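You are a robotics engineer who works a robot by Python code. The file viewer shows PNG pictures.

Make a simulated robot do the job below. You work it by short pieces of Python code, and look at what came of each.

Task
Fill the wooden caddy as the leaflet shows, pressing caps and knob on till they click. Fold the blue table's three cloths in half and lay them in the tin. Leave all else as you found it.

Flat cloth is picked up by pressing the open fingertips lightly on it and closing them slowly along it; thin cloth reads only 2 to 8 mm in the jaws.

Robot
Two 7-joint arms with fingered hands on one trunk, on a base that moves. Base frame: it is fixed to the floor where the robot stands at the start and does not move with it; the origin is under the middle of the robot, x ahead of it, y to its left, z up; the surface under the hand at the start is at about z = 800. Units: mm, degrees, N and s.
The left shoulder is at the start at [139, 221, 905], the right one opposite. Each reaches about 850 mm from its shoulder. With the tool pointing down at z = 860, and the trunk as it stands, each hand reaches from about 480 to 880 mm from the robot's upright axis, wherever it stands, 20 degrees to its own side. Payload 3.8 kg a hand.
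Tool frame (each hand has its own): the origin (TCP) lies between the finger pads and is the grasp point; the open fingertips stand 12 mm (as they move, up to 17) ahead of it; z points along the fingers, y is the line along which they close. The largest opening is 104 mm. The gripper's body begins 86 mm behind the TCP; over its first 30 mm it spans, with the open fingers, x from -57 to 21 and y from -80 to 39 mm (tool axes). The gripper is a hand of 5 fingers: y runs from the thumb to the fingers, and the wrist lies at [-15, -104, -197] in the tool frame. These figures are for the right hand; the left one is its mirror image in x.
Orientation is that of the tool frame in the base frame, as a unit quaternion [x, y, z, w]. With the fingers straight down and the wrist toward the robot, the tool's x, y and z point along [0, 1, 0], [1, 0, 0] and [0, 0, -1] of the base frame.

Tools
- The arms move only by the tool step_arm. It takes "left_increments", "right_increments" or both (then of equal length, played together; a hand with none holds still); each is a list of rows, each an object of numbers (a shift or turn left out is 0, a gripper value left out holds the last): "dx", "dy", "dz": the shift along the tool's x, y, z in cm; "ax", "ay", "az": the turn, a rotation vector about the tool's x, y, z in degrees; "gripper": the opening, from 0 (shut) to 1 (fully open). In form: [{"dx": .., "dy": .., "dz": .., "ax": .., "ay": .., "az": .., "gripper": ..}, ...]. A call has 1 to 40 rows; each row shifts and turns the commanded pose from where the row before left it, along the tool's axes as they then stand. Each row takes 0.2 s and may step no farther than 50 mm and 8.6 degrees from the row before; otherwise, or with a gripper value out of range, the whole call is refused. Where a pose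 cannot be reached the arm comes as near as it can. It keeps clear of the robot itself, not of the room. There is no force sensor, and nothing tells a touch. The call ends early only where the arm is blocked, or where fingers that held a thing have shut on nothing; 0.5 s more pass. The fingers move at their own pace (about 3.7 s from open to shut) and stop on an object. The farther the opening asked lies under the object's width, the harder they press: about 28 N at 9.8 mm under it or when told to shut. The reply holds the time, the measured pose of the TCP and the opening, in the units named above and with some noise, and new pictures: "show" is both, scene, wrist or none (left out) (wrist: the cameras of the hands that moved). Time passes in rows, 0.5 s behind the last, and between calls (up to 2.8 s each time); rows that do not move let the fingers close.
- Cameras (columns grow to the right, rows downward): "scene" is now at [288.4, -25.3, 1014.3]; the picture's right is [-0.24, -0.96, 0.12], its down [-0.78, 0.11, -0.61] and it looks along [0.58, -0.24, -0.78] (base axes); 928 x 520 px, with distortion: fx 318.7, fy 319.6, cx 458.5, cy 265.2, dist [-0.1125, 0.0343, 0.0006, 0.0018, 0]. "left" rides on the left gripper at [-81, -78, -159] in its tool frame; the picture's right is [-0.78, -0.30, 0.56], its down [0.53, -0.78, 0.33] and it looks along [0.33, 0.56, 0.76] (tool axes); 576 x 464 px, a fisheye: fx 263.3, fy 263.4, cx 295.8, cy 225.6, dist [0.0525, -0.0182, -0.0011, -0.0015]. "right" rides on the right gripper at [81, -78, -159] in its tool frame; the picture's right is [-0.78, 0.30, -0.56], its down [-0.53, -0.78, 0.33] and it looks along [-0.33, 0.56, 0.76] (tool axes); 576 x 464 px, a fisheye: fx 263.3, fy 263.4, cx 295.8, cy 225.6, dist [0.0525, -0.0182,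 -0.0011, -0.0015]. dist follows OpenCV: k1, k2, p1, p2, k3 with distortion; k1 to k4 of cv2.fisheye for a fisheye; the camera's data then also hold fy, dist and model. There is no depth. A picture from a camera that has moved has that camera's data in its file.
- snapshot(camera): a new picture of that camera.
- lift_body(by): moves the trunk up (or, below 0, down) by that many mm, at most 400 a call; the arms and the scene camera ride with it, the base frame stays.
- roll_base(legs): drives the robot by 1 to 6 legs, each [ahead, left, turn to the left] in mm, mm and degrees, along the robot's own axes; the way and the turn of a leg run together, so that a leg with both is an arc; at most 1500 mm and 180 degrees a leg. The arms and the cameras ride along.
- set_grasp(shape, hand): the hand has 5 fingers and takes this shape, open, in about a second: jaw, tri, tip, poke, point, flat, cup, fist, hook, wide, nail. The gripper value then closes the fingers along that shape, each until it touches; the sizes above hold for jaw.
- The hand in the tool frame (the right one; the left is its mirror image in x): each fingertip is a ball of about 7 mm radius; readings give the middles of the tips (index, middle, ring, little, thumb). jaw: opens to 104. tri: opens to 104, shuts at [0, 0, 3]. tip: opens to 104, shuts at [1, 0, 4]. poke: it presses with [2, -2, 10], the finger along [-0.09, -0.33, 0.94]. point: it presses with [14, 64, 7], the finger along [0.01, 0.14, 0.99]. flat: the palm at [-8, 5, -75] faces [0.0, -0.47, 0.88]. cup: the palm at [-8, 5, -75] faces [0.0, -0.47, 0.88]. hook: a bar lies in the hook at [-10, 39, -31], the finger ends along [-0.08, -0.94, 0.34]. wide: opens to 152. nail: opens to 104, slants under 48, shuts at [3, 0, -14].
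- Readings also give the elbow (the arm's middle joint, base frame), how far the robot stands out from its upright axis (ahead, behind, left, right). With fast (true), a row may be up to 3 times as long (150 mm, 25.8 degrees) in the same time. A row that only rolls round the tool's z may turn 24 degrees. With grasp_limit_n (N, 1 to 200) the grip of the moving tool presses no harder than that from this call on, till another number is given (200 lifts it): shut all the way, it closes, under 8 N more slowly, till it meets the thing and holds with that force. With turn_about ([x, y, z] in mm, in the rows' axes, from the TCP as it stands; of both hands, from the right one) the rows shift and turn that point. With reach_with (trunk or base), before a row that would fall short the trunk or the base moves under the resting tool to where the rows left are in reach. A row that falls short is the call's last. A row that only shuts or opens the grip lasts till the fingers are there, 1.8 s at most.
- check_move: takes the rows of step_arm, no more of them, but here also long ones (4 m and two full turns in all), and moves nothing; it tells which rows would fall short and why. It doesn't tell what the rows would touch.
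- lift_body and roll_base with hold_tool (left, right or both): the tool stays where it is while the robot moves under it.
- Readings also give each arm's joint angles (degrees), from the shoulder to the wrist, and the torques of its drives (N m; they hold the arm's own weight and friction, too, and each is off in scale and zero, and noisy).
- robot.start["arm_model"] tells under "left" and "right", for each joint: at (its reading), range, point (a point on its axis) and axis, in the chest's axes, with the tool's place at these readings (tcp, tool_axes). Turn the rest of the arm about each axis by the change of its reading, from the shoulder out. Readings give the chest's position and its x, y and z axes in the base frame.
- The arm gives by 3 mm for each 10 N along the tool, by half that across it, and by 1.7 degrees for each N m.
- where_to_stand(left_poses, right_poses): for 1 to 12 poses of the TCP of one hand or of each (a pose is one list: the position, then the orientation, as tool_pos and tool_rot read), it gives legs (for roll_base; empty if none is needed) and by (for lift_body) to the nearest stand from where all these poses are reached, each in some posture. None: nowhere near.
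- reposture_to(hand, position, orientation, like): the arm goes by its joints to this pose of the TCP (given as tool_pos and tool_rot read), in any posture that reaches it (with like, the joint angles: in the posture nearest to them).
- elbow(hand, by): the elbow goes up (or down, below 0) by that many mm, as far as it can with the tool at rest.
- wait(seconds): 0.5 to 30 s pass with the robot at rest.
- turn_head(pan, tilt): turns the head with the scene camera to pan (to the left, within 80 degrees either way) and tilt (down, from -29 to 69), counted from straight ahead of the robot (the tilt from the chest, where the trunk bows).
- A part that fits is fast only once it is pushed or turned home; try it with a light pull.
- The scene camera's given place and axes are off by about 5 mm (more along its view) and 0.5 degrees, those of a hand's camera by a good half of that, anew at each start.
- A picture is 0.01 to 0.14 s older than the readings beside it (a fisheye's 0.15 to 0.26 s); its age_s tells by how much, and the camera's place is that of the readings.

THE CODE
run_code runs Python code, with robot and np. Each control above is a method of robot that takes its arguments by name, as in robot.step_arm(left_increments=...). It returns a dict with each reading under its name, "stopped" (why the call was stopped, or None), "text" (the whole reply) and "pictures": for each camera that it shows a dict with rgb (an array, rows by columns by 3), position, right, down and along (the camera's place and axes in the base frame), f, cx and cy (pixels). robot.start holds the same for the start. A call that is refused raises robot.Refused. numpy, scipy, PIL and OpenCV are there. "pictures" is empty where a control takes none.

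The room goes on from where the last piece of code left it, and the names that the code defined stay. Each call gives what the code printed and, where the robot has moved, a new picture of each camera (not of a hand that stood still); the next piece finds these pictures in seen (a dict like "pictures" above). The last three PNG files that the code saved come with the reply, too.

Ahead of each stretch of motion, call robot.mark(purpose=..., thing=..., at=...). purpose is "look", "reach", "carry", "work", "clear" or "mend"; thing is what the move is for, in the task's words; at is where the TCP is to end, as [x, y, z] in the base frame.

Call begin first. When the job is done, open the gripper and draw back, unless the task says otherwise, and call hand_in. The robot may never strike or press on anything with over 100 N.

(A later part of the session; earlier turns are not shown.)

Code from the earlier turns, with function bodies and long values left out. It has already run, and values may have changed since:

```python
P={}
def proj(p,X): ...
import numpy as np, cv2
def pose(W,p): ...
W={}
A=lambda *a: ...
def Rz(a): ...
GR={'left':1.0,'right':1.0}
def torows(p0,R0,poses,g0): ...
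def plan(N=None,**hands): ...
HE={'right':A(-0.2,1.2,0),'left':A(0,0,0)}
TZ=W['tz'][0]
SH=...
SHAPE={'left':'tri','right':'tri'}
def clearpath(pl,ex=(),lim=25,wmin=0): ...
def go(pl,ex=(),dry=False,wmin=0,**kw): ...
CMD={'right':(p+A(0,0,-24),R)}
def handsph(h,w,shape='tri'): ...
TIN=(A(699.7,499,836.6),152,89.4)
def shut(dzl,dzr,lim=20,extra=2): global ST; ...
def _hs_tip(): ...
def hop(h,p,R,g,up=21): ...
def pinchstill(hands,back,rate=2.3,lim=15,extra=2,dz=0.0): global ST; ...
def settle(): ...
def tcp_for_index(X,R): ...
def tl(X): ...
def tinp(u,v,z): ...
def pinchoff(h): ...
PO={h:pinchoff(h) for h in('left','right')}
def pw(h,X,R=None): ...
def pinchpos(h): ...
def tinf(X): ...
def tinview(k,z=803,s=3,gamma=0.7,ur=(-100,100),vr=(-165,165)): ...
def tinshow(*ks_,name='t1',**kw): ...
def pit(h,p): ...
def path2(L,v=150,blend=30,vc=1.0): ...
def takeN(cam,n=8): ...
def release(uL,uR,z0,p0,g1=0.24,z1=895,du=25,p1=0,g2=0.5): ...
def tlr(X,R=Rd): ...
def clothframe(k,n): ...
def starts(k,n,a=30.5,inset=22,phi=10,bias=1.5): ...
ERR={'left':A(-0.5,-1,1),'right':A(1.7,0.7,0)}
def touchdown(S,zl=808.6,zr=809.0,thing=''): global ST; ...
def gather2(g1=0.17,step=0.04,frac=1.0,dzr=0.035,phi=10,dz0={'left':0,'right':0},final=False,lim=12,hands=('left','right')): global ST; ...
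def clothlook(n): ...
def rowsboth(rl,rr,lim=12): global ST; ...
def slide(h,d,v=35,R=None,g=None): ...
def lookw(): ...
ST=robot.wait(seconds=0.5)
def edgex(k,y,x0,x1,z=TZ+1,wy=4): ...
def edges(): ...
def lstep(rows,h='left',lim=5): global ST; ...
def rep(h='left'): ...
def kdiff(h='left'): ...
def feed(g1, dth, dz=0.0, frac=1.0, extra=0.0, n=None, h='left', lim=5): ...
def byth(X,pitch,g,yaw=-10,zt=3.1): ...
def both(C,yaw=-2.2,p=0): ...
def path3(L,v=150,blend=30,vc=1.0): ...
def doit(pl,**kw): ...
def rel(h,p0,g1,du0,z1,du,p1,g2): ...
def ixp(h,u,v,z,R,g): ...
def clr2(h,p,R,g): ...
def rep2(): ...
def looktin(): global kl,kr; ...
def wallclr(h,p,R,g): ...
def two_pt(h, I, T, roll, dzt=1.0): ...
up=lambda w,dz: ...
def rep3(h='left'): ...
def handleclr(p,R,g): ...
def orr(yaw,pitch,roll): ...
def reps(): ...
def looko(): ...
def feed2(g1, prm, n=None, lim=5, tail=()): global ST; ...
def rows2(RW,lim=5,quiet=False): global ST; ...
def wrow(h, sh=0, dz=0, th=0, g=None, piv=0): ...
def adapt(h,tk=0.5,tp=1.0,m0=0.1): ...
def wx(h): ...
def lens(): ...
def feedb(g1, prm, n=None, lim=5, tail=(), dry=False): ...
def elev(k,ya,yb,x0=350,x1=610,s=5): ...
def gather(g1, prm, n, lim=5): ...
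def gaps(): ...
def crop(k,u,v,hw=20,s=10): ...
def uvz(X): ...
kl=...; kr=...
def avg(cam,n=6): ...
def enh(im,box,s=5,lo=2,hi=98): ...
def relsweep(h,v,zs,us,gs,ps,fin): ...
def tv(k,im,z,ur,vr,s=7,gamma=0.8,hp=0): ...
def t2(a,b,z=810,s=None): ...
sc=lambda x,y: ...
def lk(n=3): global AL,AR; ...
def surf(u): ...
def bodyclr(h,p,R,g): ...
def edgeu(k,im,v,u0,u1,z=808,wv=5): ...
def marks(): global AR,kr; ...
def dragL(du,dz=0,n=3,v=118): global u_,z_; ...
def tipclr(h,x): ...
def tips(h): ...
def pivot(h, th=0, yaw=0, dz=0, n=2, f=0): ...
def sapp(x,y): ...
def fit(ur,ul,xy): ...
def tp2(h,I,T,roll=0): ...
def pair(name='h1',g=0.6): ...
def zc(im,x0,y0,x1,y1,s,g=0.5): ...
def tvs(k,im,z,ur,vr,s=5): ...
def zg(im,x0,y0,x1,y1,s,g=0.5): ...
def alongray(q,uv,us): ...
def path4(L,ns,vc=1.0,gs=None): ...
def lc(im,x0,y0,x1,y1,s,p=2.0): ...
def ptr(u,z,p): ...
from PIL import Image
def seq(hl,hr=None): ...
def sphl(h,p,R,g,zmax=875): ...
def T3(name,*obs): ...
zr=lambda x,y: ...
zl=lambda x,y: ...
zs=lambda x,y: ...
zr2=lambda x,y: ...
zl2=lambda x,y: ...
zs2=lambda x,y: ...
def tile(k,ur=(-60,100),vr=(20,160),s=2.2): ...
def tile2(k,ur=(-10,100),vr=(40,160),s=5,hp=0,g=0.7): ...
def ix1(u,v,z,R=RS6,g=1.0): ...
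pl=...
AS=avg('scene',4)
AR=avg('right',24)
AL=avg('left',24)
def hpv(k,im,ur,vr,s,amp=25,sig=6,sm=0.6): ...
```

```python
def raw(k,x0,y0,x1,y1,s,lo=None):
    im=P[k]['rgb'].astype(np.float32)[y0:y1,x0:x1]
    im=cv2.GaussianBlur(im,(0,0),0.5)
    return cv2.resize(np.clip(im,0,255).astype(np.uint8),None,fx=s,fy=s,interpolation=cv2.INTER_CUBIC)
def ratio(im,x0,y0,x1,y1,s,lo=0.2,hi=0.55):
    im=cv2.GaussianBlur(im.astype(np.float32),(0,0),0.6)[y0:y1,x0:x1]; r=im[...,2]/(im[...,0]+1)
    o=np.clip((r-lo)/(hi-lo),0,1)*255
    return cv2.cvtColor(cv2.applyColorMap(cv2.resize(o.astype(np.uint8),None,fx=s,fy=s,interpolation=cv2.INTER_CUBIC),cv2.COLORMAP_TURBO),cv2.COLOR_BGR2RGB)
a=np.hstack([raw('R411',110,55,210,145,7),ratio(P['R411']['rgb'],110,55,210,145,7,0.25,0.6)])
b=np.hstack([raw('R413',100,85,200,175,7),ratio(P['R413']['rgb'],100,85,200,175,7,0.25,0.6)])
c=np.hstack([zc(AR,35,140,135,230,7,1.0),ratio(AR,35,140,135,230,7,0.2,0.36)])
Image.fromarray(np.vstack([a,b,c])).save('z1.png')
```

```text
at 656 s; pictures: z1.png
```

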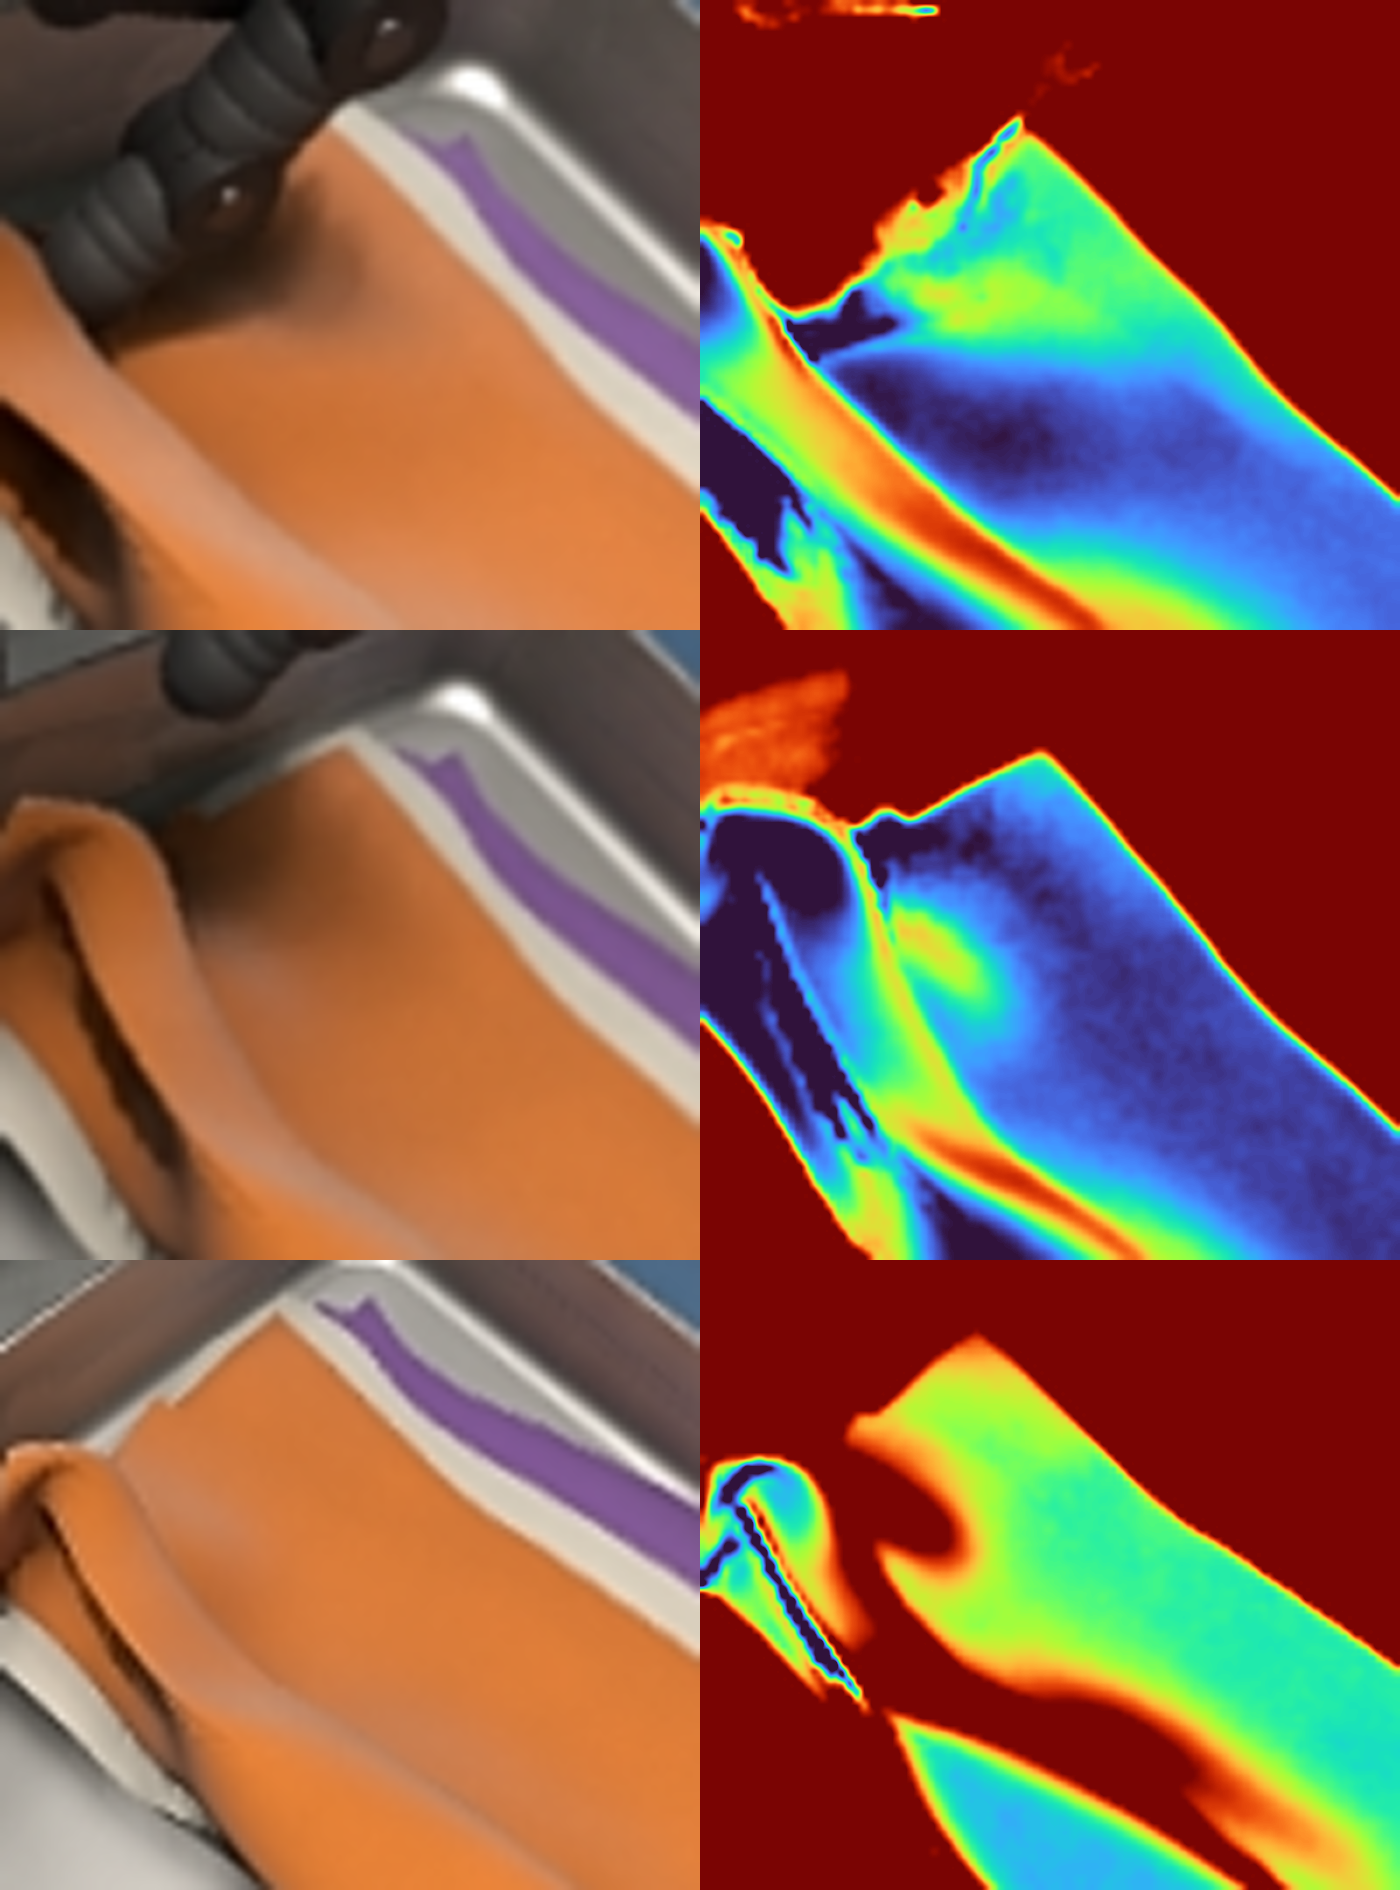

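```python
def lp(u,z,pitch,g,v=104,yaw=-6):
    R=orr(yaw,pitch,0); return (pw('left',tinp(u,v,z),R),R,g)
print(PO)
pl=plan(left=dict(wps=[lp(-60,876,-2,0.5,108),lp(-33,872,0,0.33),lp(-33,858,0,0.33),lp(-33,842,0,0.33)],start=CMD['left'],v=40))
for p,R,g in pl['left'][1]:
    X=p+ERR['left']+R@A(*HE['left']); print(uvz(X+R@A(0,7.3+50*g,3.5)),uvz(X+R@A(0,-8-52*g,2.5)),round(g,2),wallclr('left',p,R,g))
print(go(pl,ex=('table',),dry=True))
```

```text
{'left': array([-1.6, -2.4,  3. ]), 'right': array([0.8, 0.1, 2.8])}
[-56.4 109.1 865.1] [-171.7  120.7  874.1] 0.99 {}
[-54.3 109.1 865.8] [-166.2  120.1  874.3] 0.96 {}
[-50.9 108.9 866.9] [-157.5  119.   874.6] 0.9 {}
[-47.2 108.8 868. ] [-148.1  117.9  875. ] 0.84 {}
[-43.6 108.6 869.1] [-138.6  116.8  875.3] 0.79 {}
[-39.9 108.4 870.2] [-129.2  115.7  875.7] 0.73 {}
[-36.6 108.1 871.1] [-120.1  114.7  876. ] 0.67 {}
[-33.7 107.9 871.9] [-111.4  113.7  876.2] 0.61 {}
[-31.1 107.7 872.5] [-103.   112.8  876.3] 0.56 {}
[-29.  107.5 873. ] [-95.1 111.9 876.3] 0.5 {}
[-23.  106.7 873.3] [-85.7 110.9 876.1] 0.47 {}
[-17.3 105.8 873.1] [-76.  109.7 875.3] 0.43 {}
[-12.4 104.9 872. ] [-65.9 108.4 873.5] 0.38 {}
[ -8.8 104.2 869.2] [-57.7 107.4 870.2] 0.33 {}
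[ -6.8 103.9 862.2] [-55.6 107.1 863.2] 0.33 {}
[ -6.8 103.9 854.5] [-55.6 107.1 855.5] 0.33 {}
[ -6.8 103.9 847.4] [-55.6 107.1 848.4] 0.33 {}
[ -6.8 103.9 843. ] [-55.6 107.1 844. ] 0.33 {}
[ -6.8 103.9 841.5] [-55.6 107.1 842.5] 0.33 {}
  left 19 rows; near: {'tin': (13.6, 'thumb', 18)}
  hand-hand (93, 9)
True
at 658 s; pictures: scene
```

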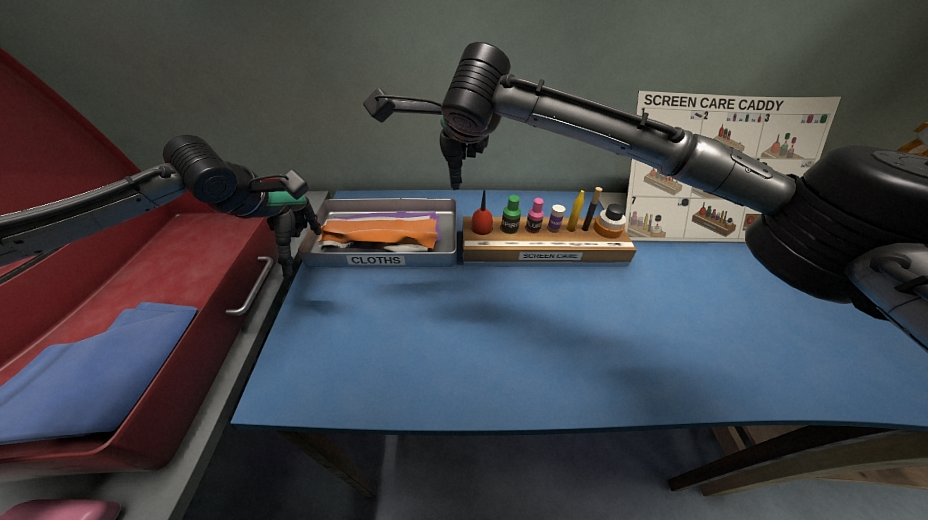

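```python
pl=plan(left=dict(wps=[lp(-62,876,-2,0.5,106),lp(-35,872,0,0.33,102),lp(-35,858,0,0.33,102),lp(-35,842,0,0.33,102)],start=CMD['left'],v=40))
robot.mark(purpose='mend',thing='orange cloth',at=[float(x) for x in pl['left'][1][-1][0]])
doit(pl); rep3(); lk(3)
AS=avg('scene',3); Image.fromarray(zc(AS,280,170,400,270,9,0.6)).save('s1.png')
Image.fromarray(np.vstack([zc(AR,0,120,130,230,7,0.7),zc(AL,235,200,365,340,7,0.7)])).save('z1.png')
```

```text
left 19 rows; near: {'tin': (13.3, 'thumb', 17)}
  hand-hand (91, 9)
  left miss [ 0.72  1.01 -2.54] [ 0.01  0.16 -0.08]
  left [671.2 608.  843.4] w 36.0 q [84.1, 52.5, -77.5, 87.1, 59.2, -57.2, 36.1] elb [286.0, 802.1, 1055.1]
  t 663.0 stopped None chest [36.7, 376.3, 1113.8]
left [array([ -6.8, 102.4,  40.2]), array([-57.2, 106.6,  40. ])] miss [ 0.72  1.01 -2.54] w 36.0 [-0.4 25.1  2.9] [  0.4 -25.5   3.3] [12.23, 3.8, 7.01, 1.17, -0.41, 0.87, 0.06]
at 663 s; pictures: scene, left, t1.png, s1.png, z1.png
```

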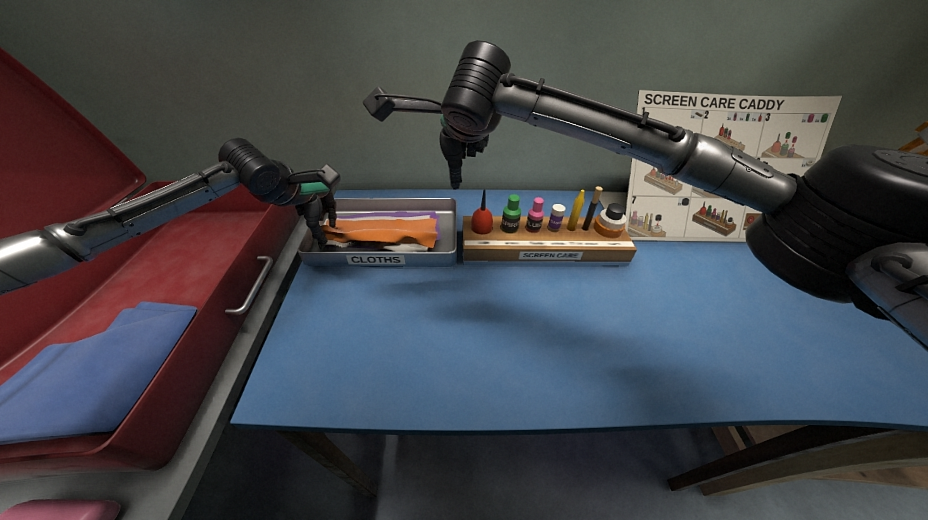

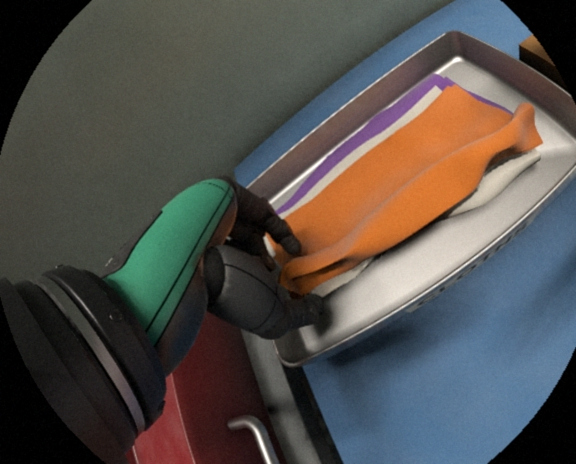

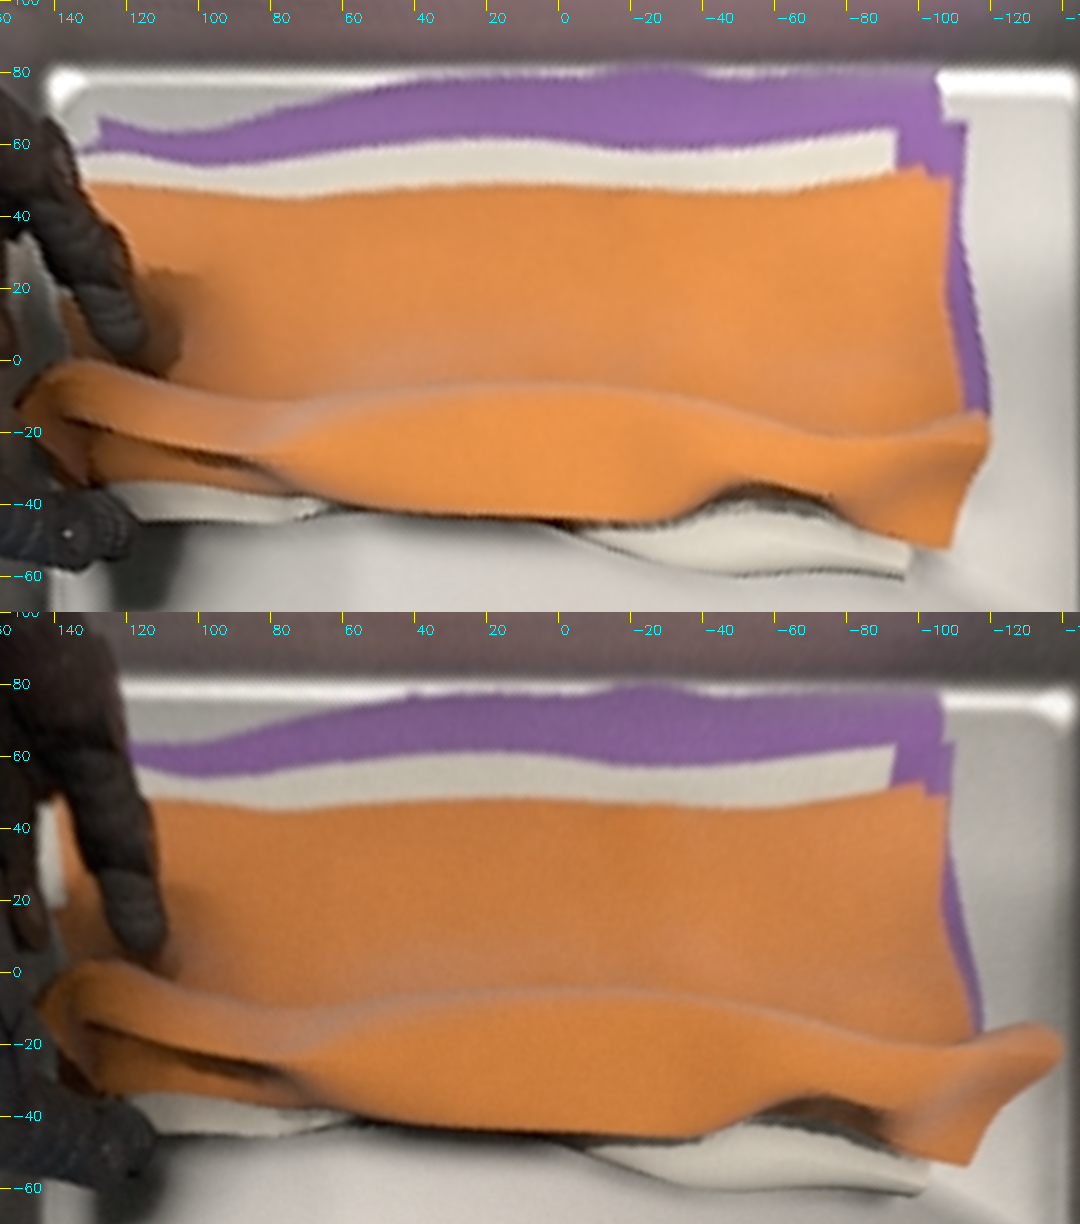

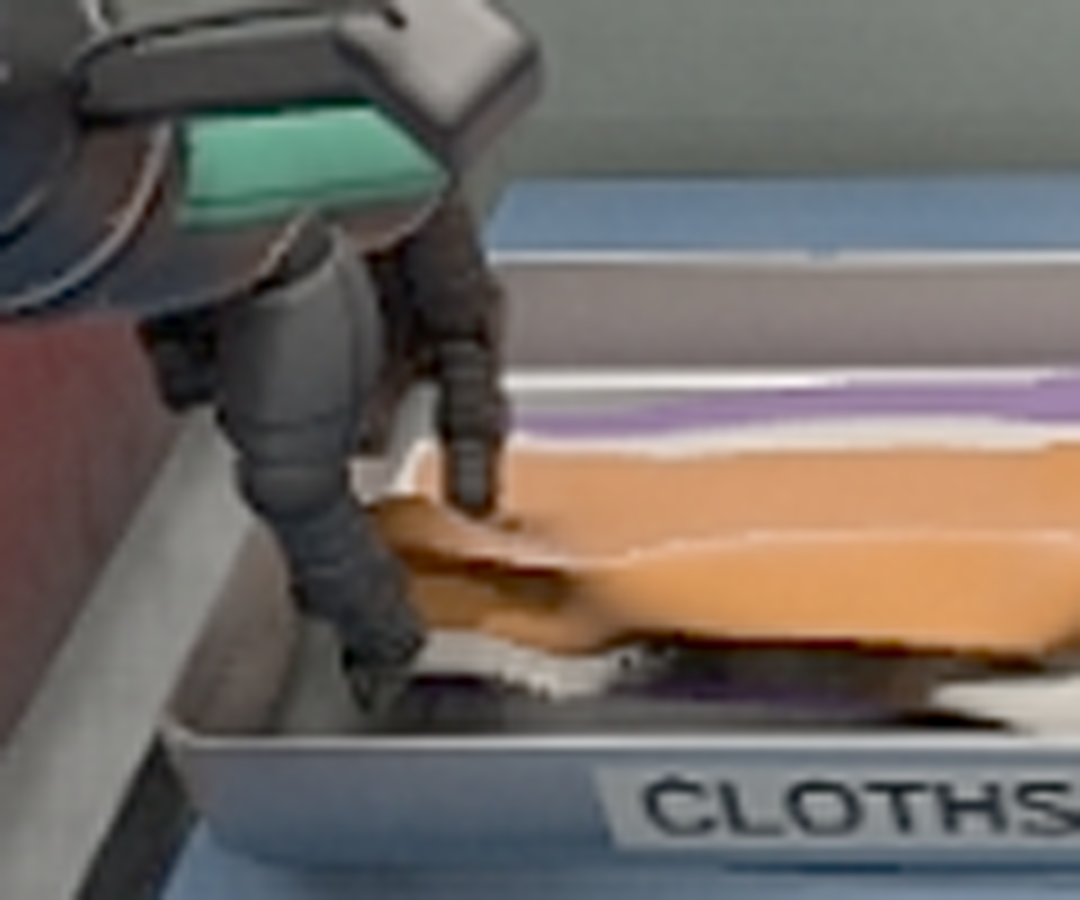

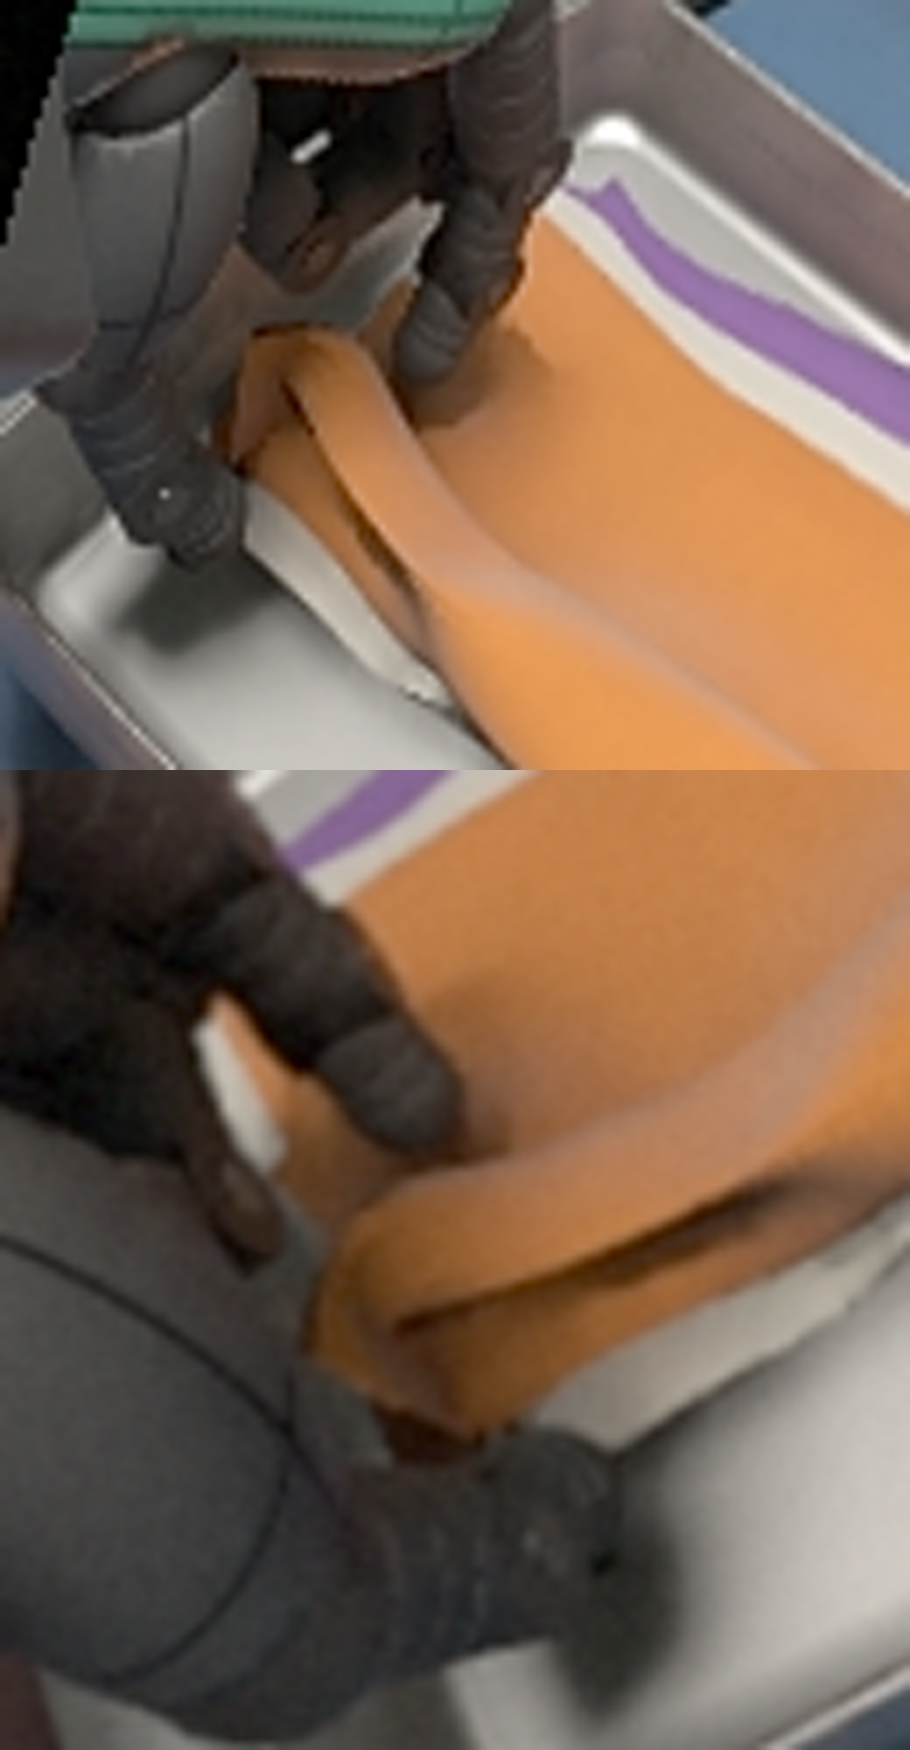

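```python
robot.mark(purpose='mend',thing='orange cloth',at=[float(x) for x in CMD['left'][0]])
ST=robot.step_arm(left_increments=[{'gripper':0.0},{},{}],grasp_limit_n=12); GR['left']=0.0
print(ST['stopped']); rep3(); gaps(); lk(3)
Image.fromarray(np.vstack([zc(AR,0,120,130,230,7,0.7),zc(AL,235,200,365,340,7,0.7)])).save('z1.png')
```

```text
None
left [array([-25.8, 102.6,  38.6]), array([-39.8, 104.4,  39.4])] miss [ 0.72  1.01 -2.24] w 0.0 [-1.5  6.2  4.9] [-0.6 -7.9  4.1] [12.36, 3.13, 7.06, 0.97, -0.36, 0.76, 0.03]
left gap 14.2 w 0.0 [-1.5  6.2  4.9] [-0.6 -7.9  4.1]
right gap 56.3 w 42.3 [ 0.5 28.7  3.6] [  0.3 -27.6   2.7]
at 666 s; pictures: scene, left, t1.png, z1.png
```

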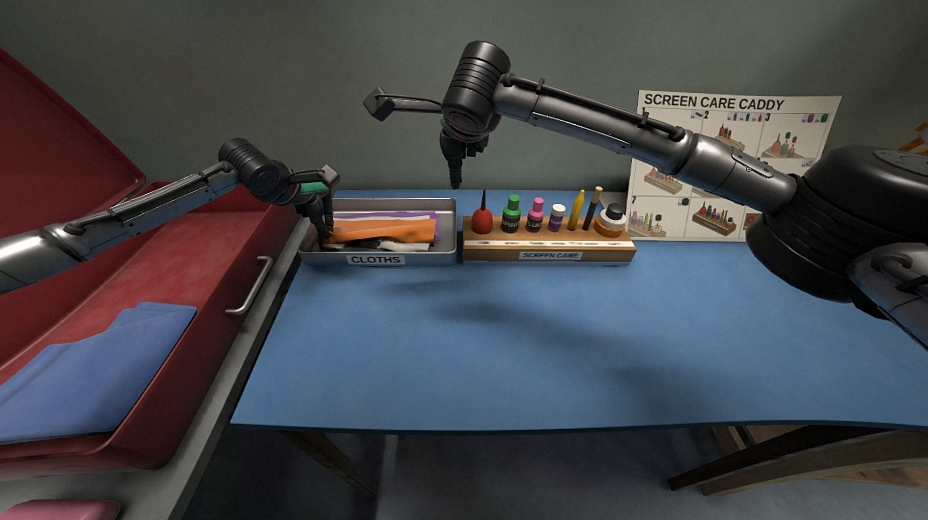

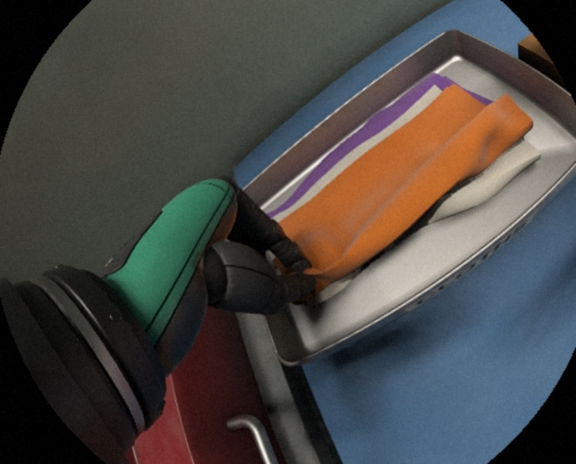

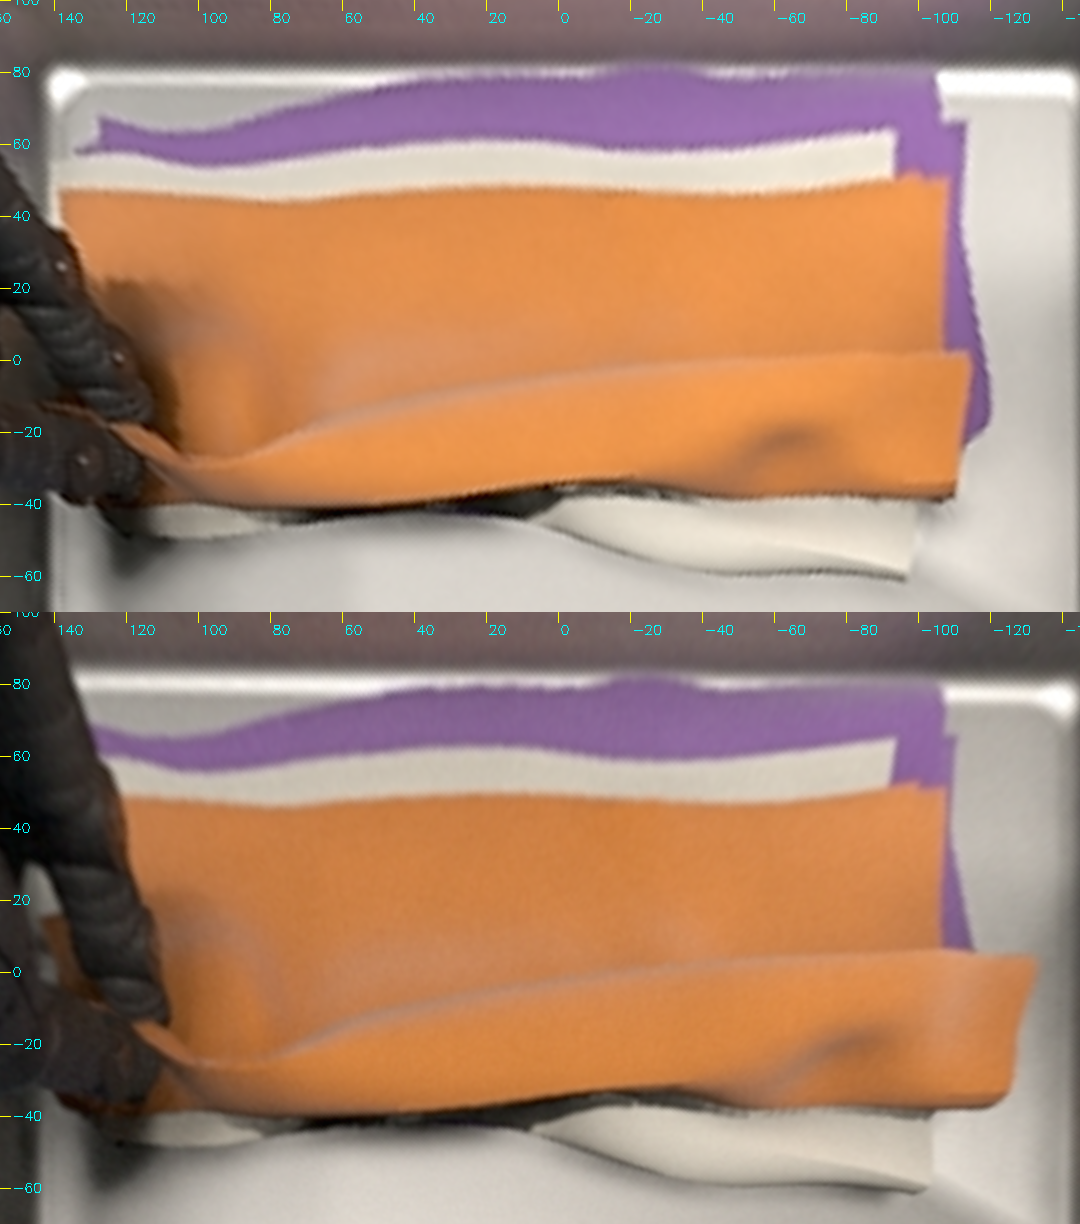

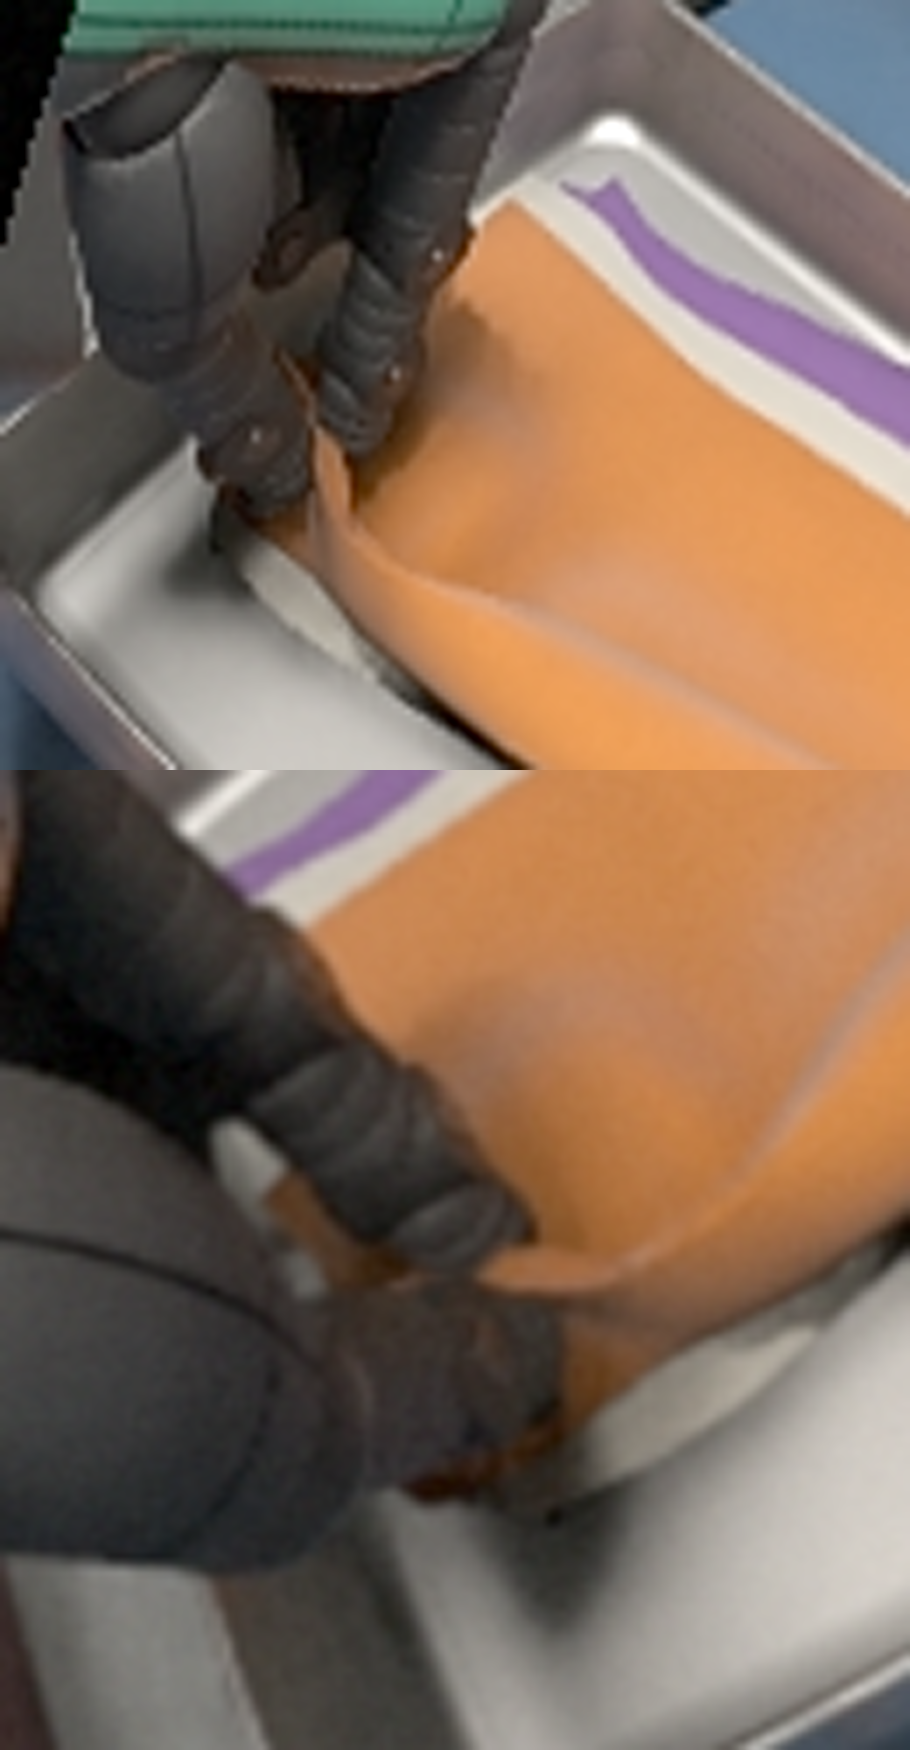

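```python
Lz=[(-37,843,-1),(-42,845,-3),(-48,846,-6),(-54,846,-9),(-58,845.5,-11),(-60,845,-12)]
hl=[lp(u,z,p,0.0,102) for u,z,p in Lz]
print([wallclr('left',*q) for q in hl])
pl=seq(hl)
if go(pl,ex=('table',),dry=True):
    robot.mark(purpose='mend',thing='orange cloth',at=[float(x) for x in hl[-1][0]])
    doit(pl); rep3(); gaps(); lk(4)
    AS=avg('scene',3); Image.fromarray(zc(AS,280,170,460,280,6,0.6)).save('s1.png')
    Image.fromarray(np.vstack([zc(AR,0,120,130,230,7,0.7),zc(AL,235,200,365,340,7,0.7)])).save('z1.png')
```

```text
[{}, {}, {}, {}, {'front': (17.8, 'thumb')}, {'front': (15.9, 'thumb')}]
  left 6 rows; near: {'tin': (10.2, 'thumb', 5)}
  hand-hand (107, 3)
  left 6 rows; near: {'tin': (10.2, 'thumb', 5)}
  hand-hand (107, 3)
  left miss [ 1.28  0.77 -2.5 ] [-0.06 -0.05  0.06]
  left [647.9 608.6 845.9] w 0.0 q [86.6, 49.1, -77.0, 82.1, 68.2, -68.9, 30.3] elb [300.1, 790.1, 1061.0]
  t 667.4 stopped None chest [36.7, 376.3, 1113.8]
left [array([-50.7, 102.4,  39.6]), array([-64.3, 104.2,  43.3])] miss [ 1.28  0.77 -2.5 ] w 0.0 [-1.5  6.2  4.9] [-0.6 -7.9  4.1] [12.29, 3.18, 6.87, 1.03, -0.24, 0.7, 0.03]
left gap 14.2 w 0.0 [-1.5  6.2  4.9] [-0.6 -7.9  4.1]
right gap 56.3 w 42.3 [ 0.5 28.7  3.6] [  0.3 -27.6   2.7]
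at 667 s; pictures: scene, left, t1.png, s1.png, z1.png
```

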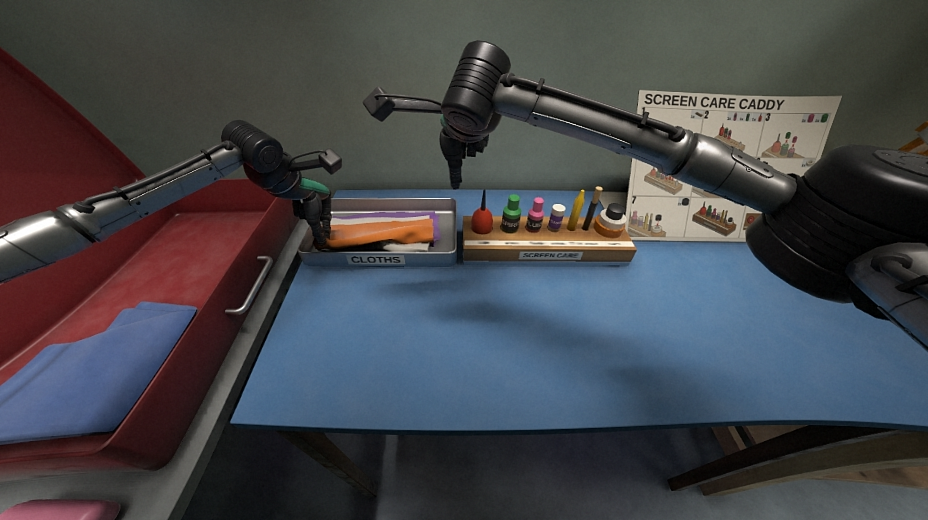

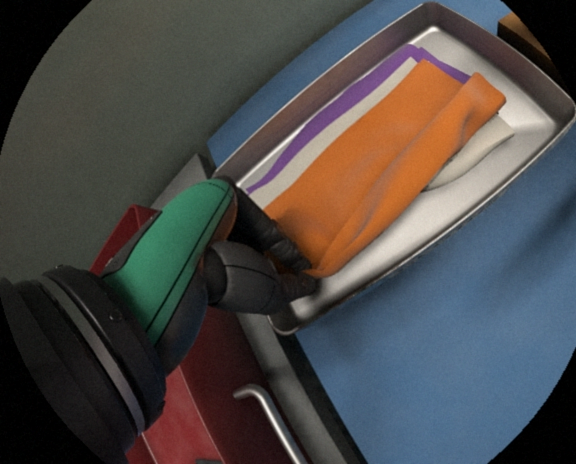

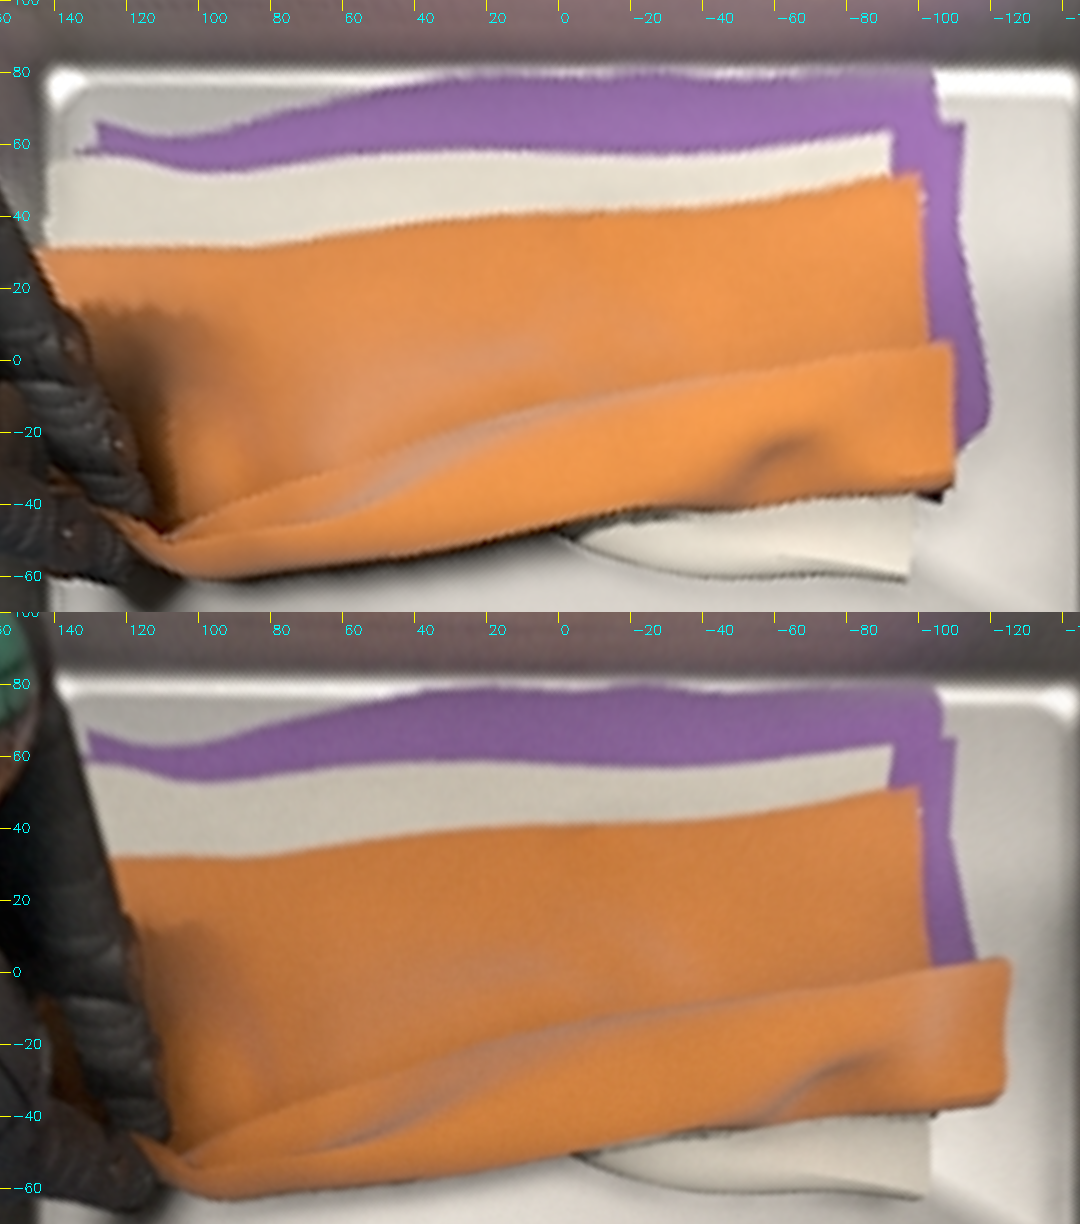

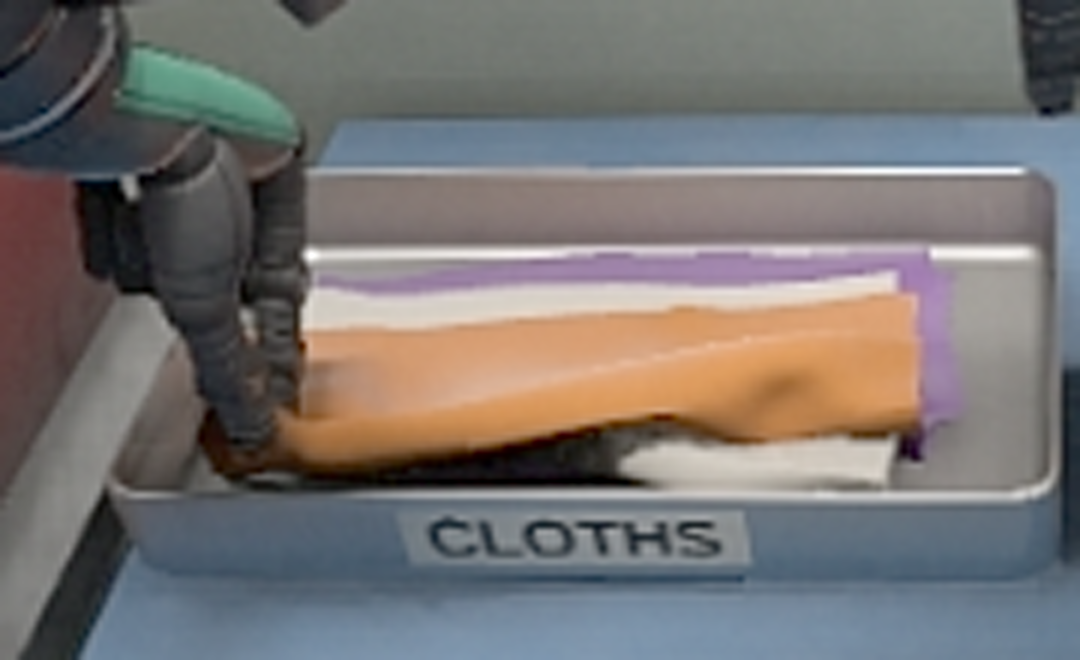

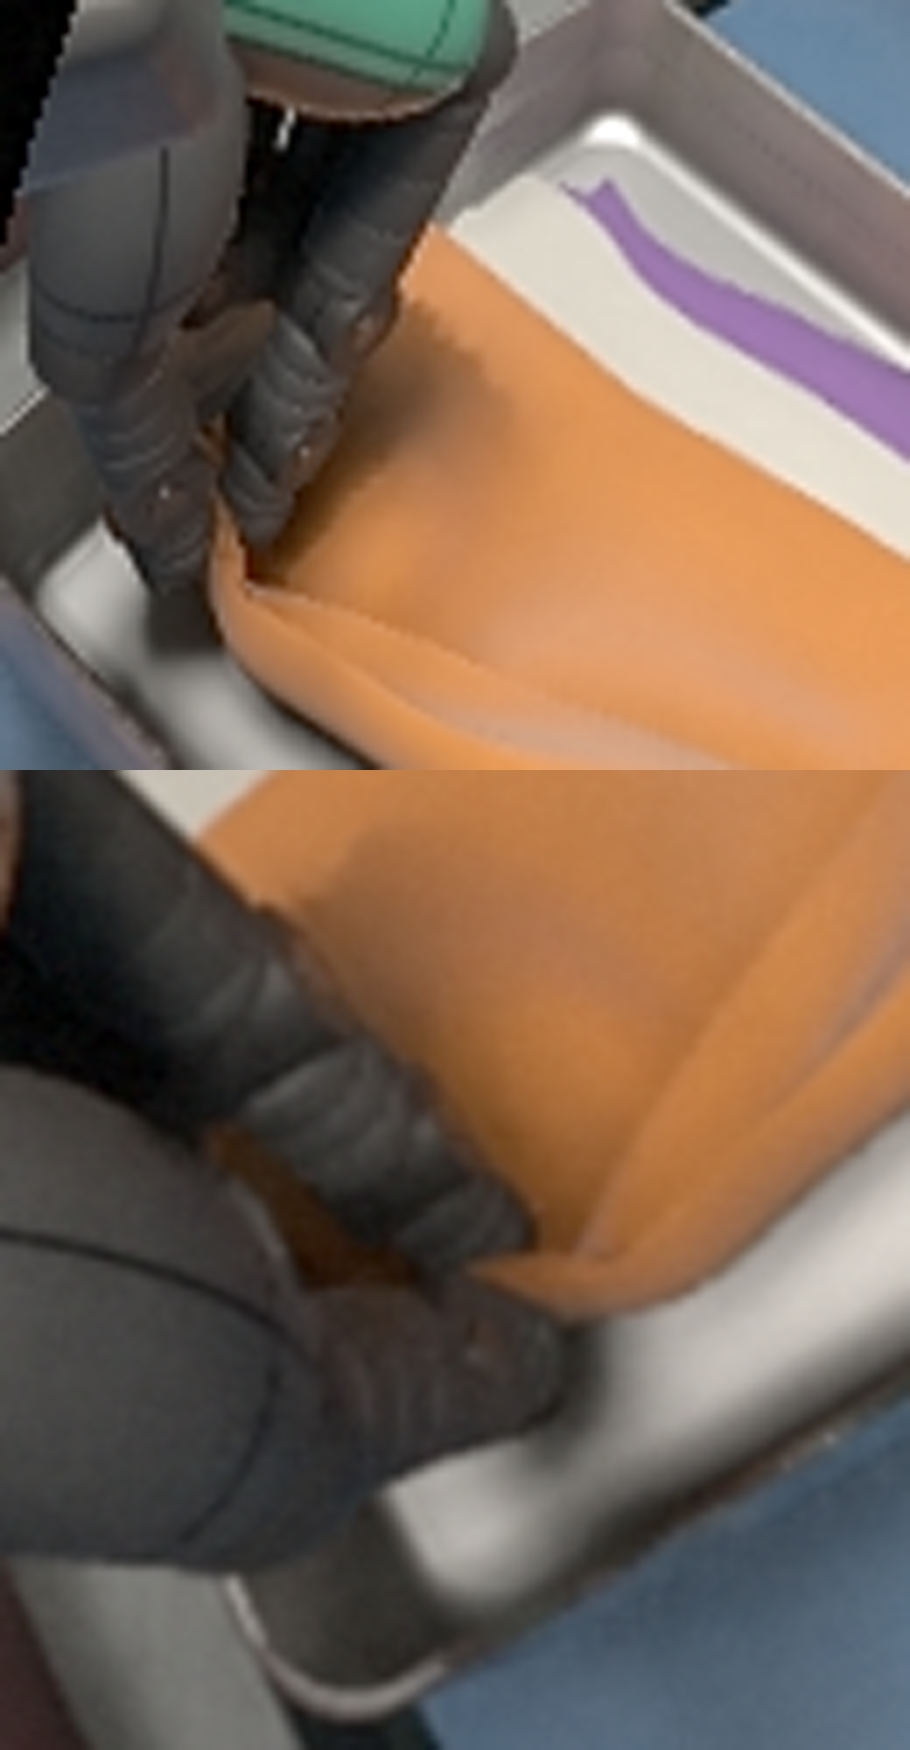

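```python
RR5=orr(20,-14,4); gr=0.22
wps=[ixp('right',2,-85,95,orr(14,-6,2),gr),ixp('right',10,-68,52,RR5,gr),ixp('right',10,-68,25,RR5,gr)]
pl=plan(right=dict(wps=wps,start=CMD['right'],v=75))
for p,R,g in pl['right'][1]:
    X=p+ERR['right']+R@A(*HE['right']); print(uvz(X+R@A(0,7.3+51*g,4.1))-A(0,0,TZ),uvz(X+R@A(0,-8-51*g,2.8))-A(0,0,TZ),round(g,2),wallclr('right',p,R,g))
ok=go(pl,ex=('table',),dry=True)
Lz=[(7,23.5),(2,23),(-4,24),(-10,26),(-16,28),(-22,29.5),(-28,30),(-33,30),(-36,30)]
hr=[ixp('right',u,-68,z,RR5,gr) for u,z in Lz]
pl2={'right':(torows(*wps[-1][:2],hr,gr),hr)}
clearpath(pl2,('table',)); print(wallclr('right',*hr[-1]))
```

```text
[ -11.6  -147.    174.94] [ -66.3  -149.5   165.24] 0.39 {}
[ -10.2  -141.2   167.44] [ -63.4  -144.7   159.54] 0.38 {}
[  -8.   -131.9   155.54] [ -58.9  -137.1   150.34] 0.35 {}
[  -5.9  -122.2   143.04] [ -53.9  -128.9   140.44] 0.33 {}
[  -3.8  -112.6   130.64] [ -48.9  -120.5   130.44] 0.3 {}
[  -1.8  -103.1   118.34] [ -43.9  -112.1   120.24] 0.27 {}
[  0.1  -94.1  105.94] [ -38.7  -104.    109.74] 0.24 {}
[  2.   -86.    92.94] [-33.8  -96.7   98.44] 0.22 {}
[  4.9  -79.    79.34] [-30.2  -90.7   86.54] 0.22 {}
[  7.5  -73.3   64.94] [-26.9  -86.2   73.84] 0.22 {}
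[  9.2  -69.2   50.14] [-24.3  -83.    60.54] 0.22 {}
[ 10.   -68.    36.44] [-23.6  -81.8   46.84] 0.22 {}
[ 10.   -68.    27.84] [-23.6  -81.8   38.24] 0.22 {}
[ 10.   -68.    25.04] [-23.6  -81.8   35.34] 0.22 {}
  right 14 rows; near: {'tin': (14.5, 'index', 13)}
  hand-hand (27, 12)
  right 9 rows; near: {'tin': (3.3, 'thumb', 8)}
  hand-hand (16, 6)
{'front': (9.7, 'thumb')}
at 667 s; pictures: scene
```

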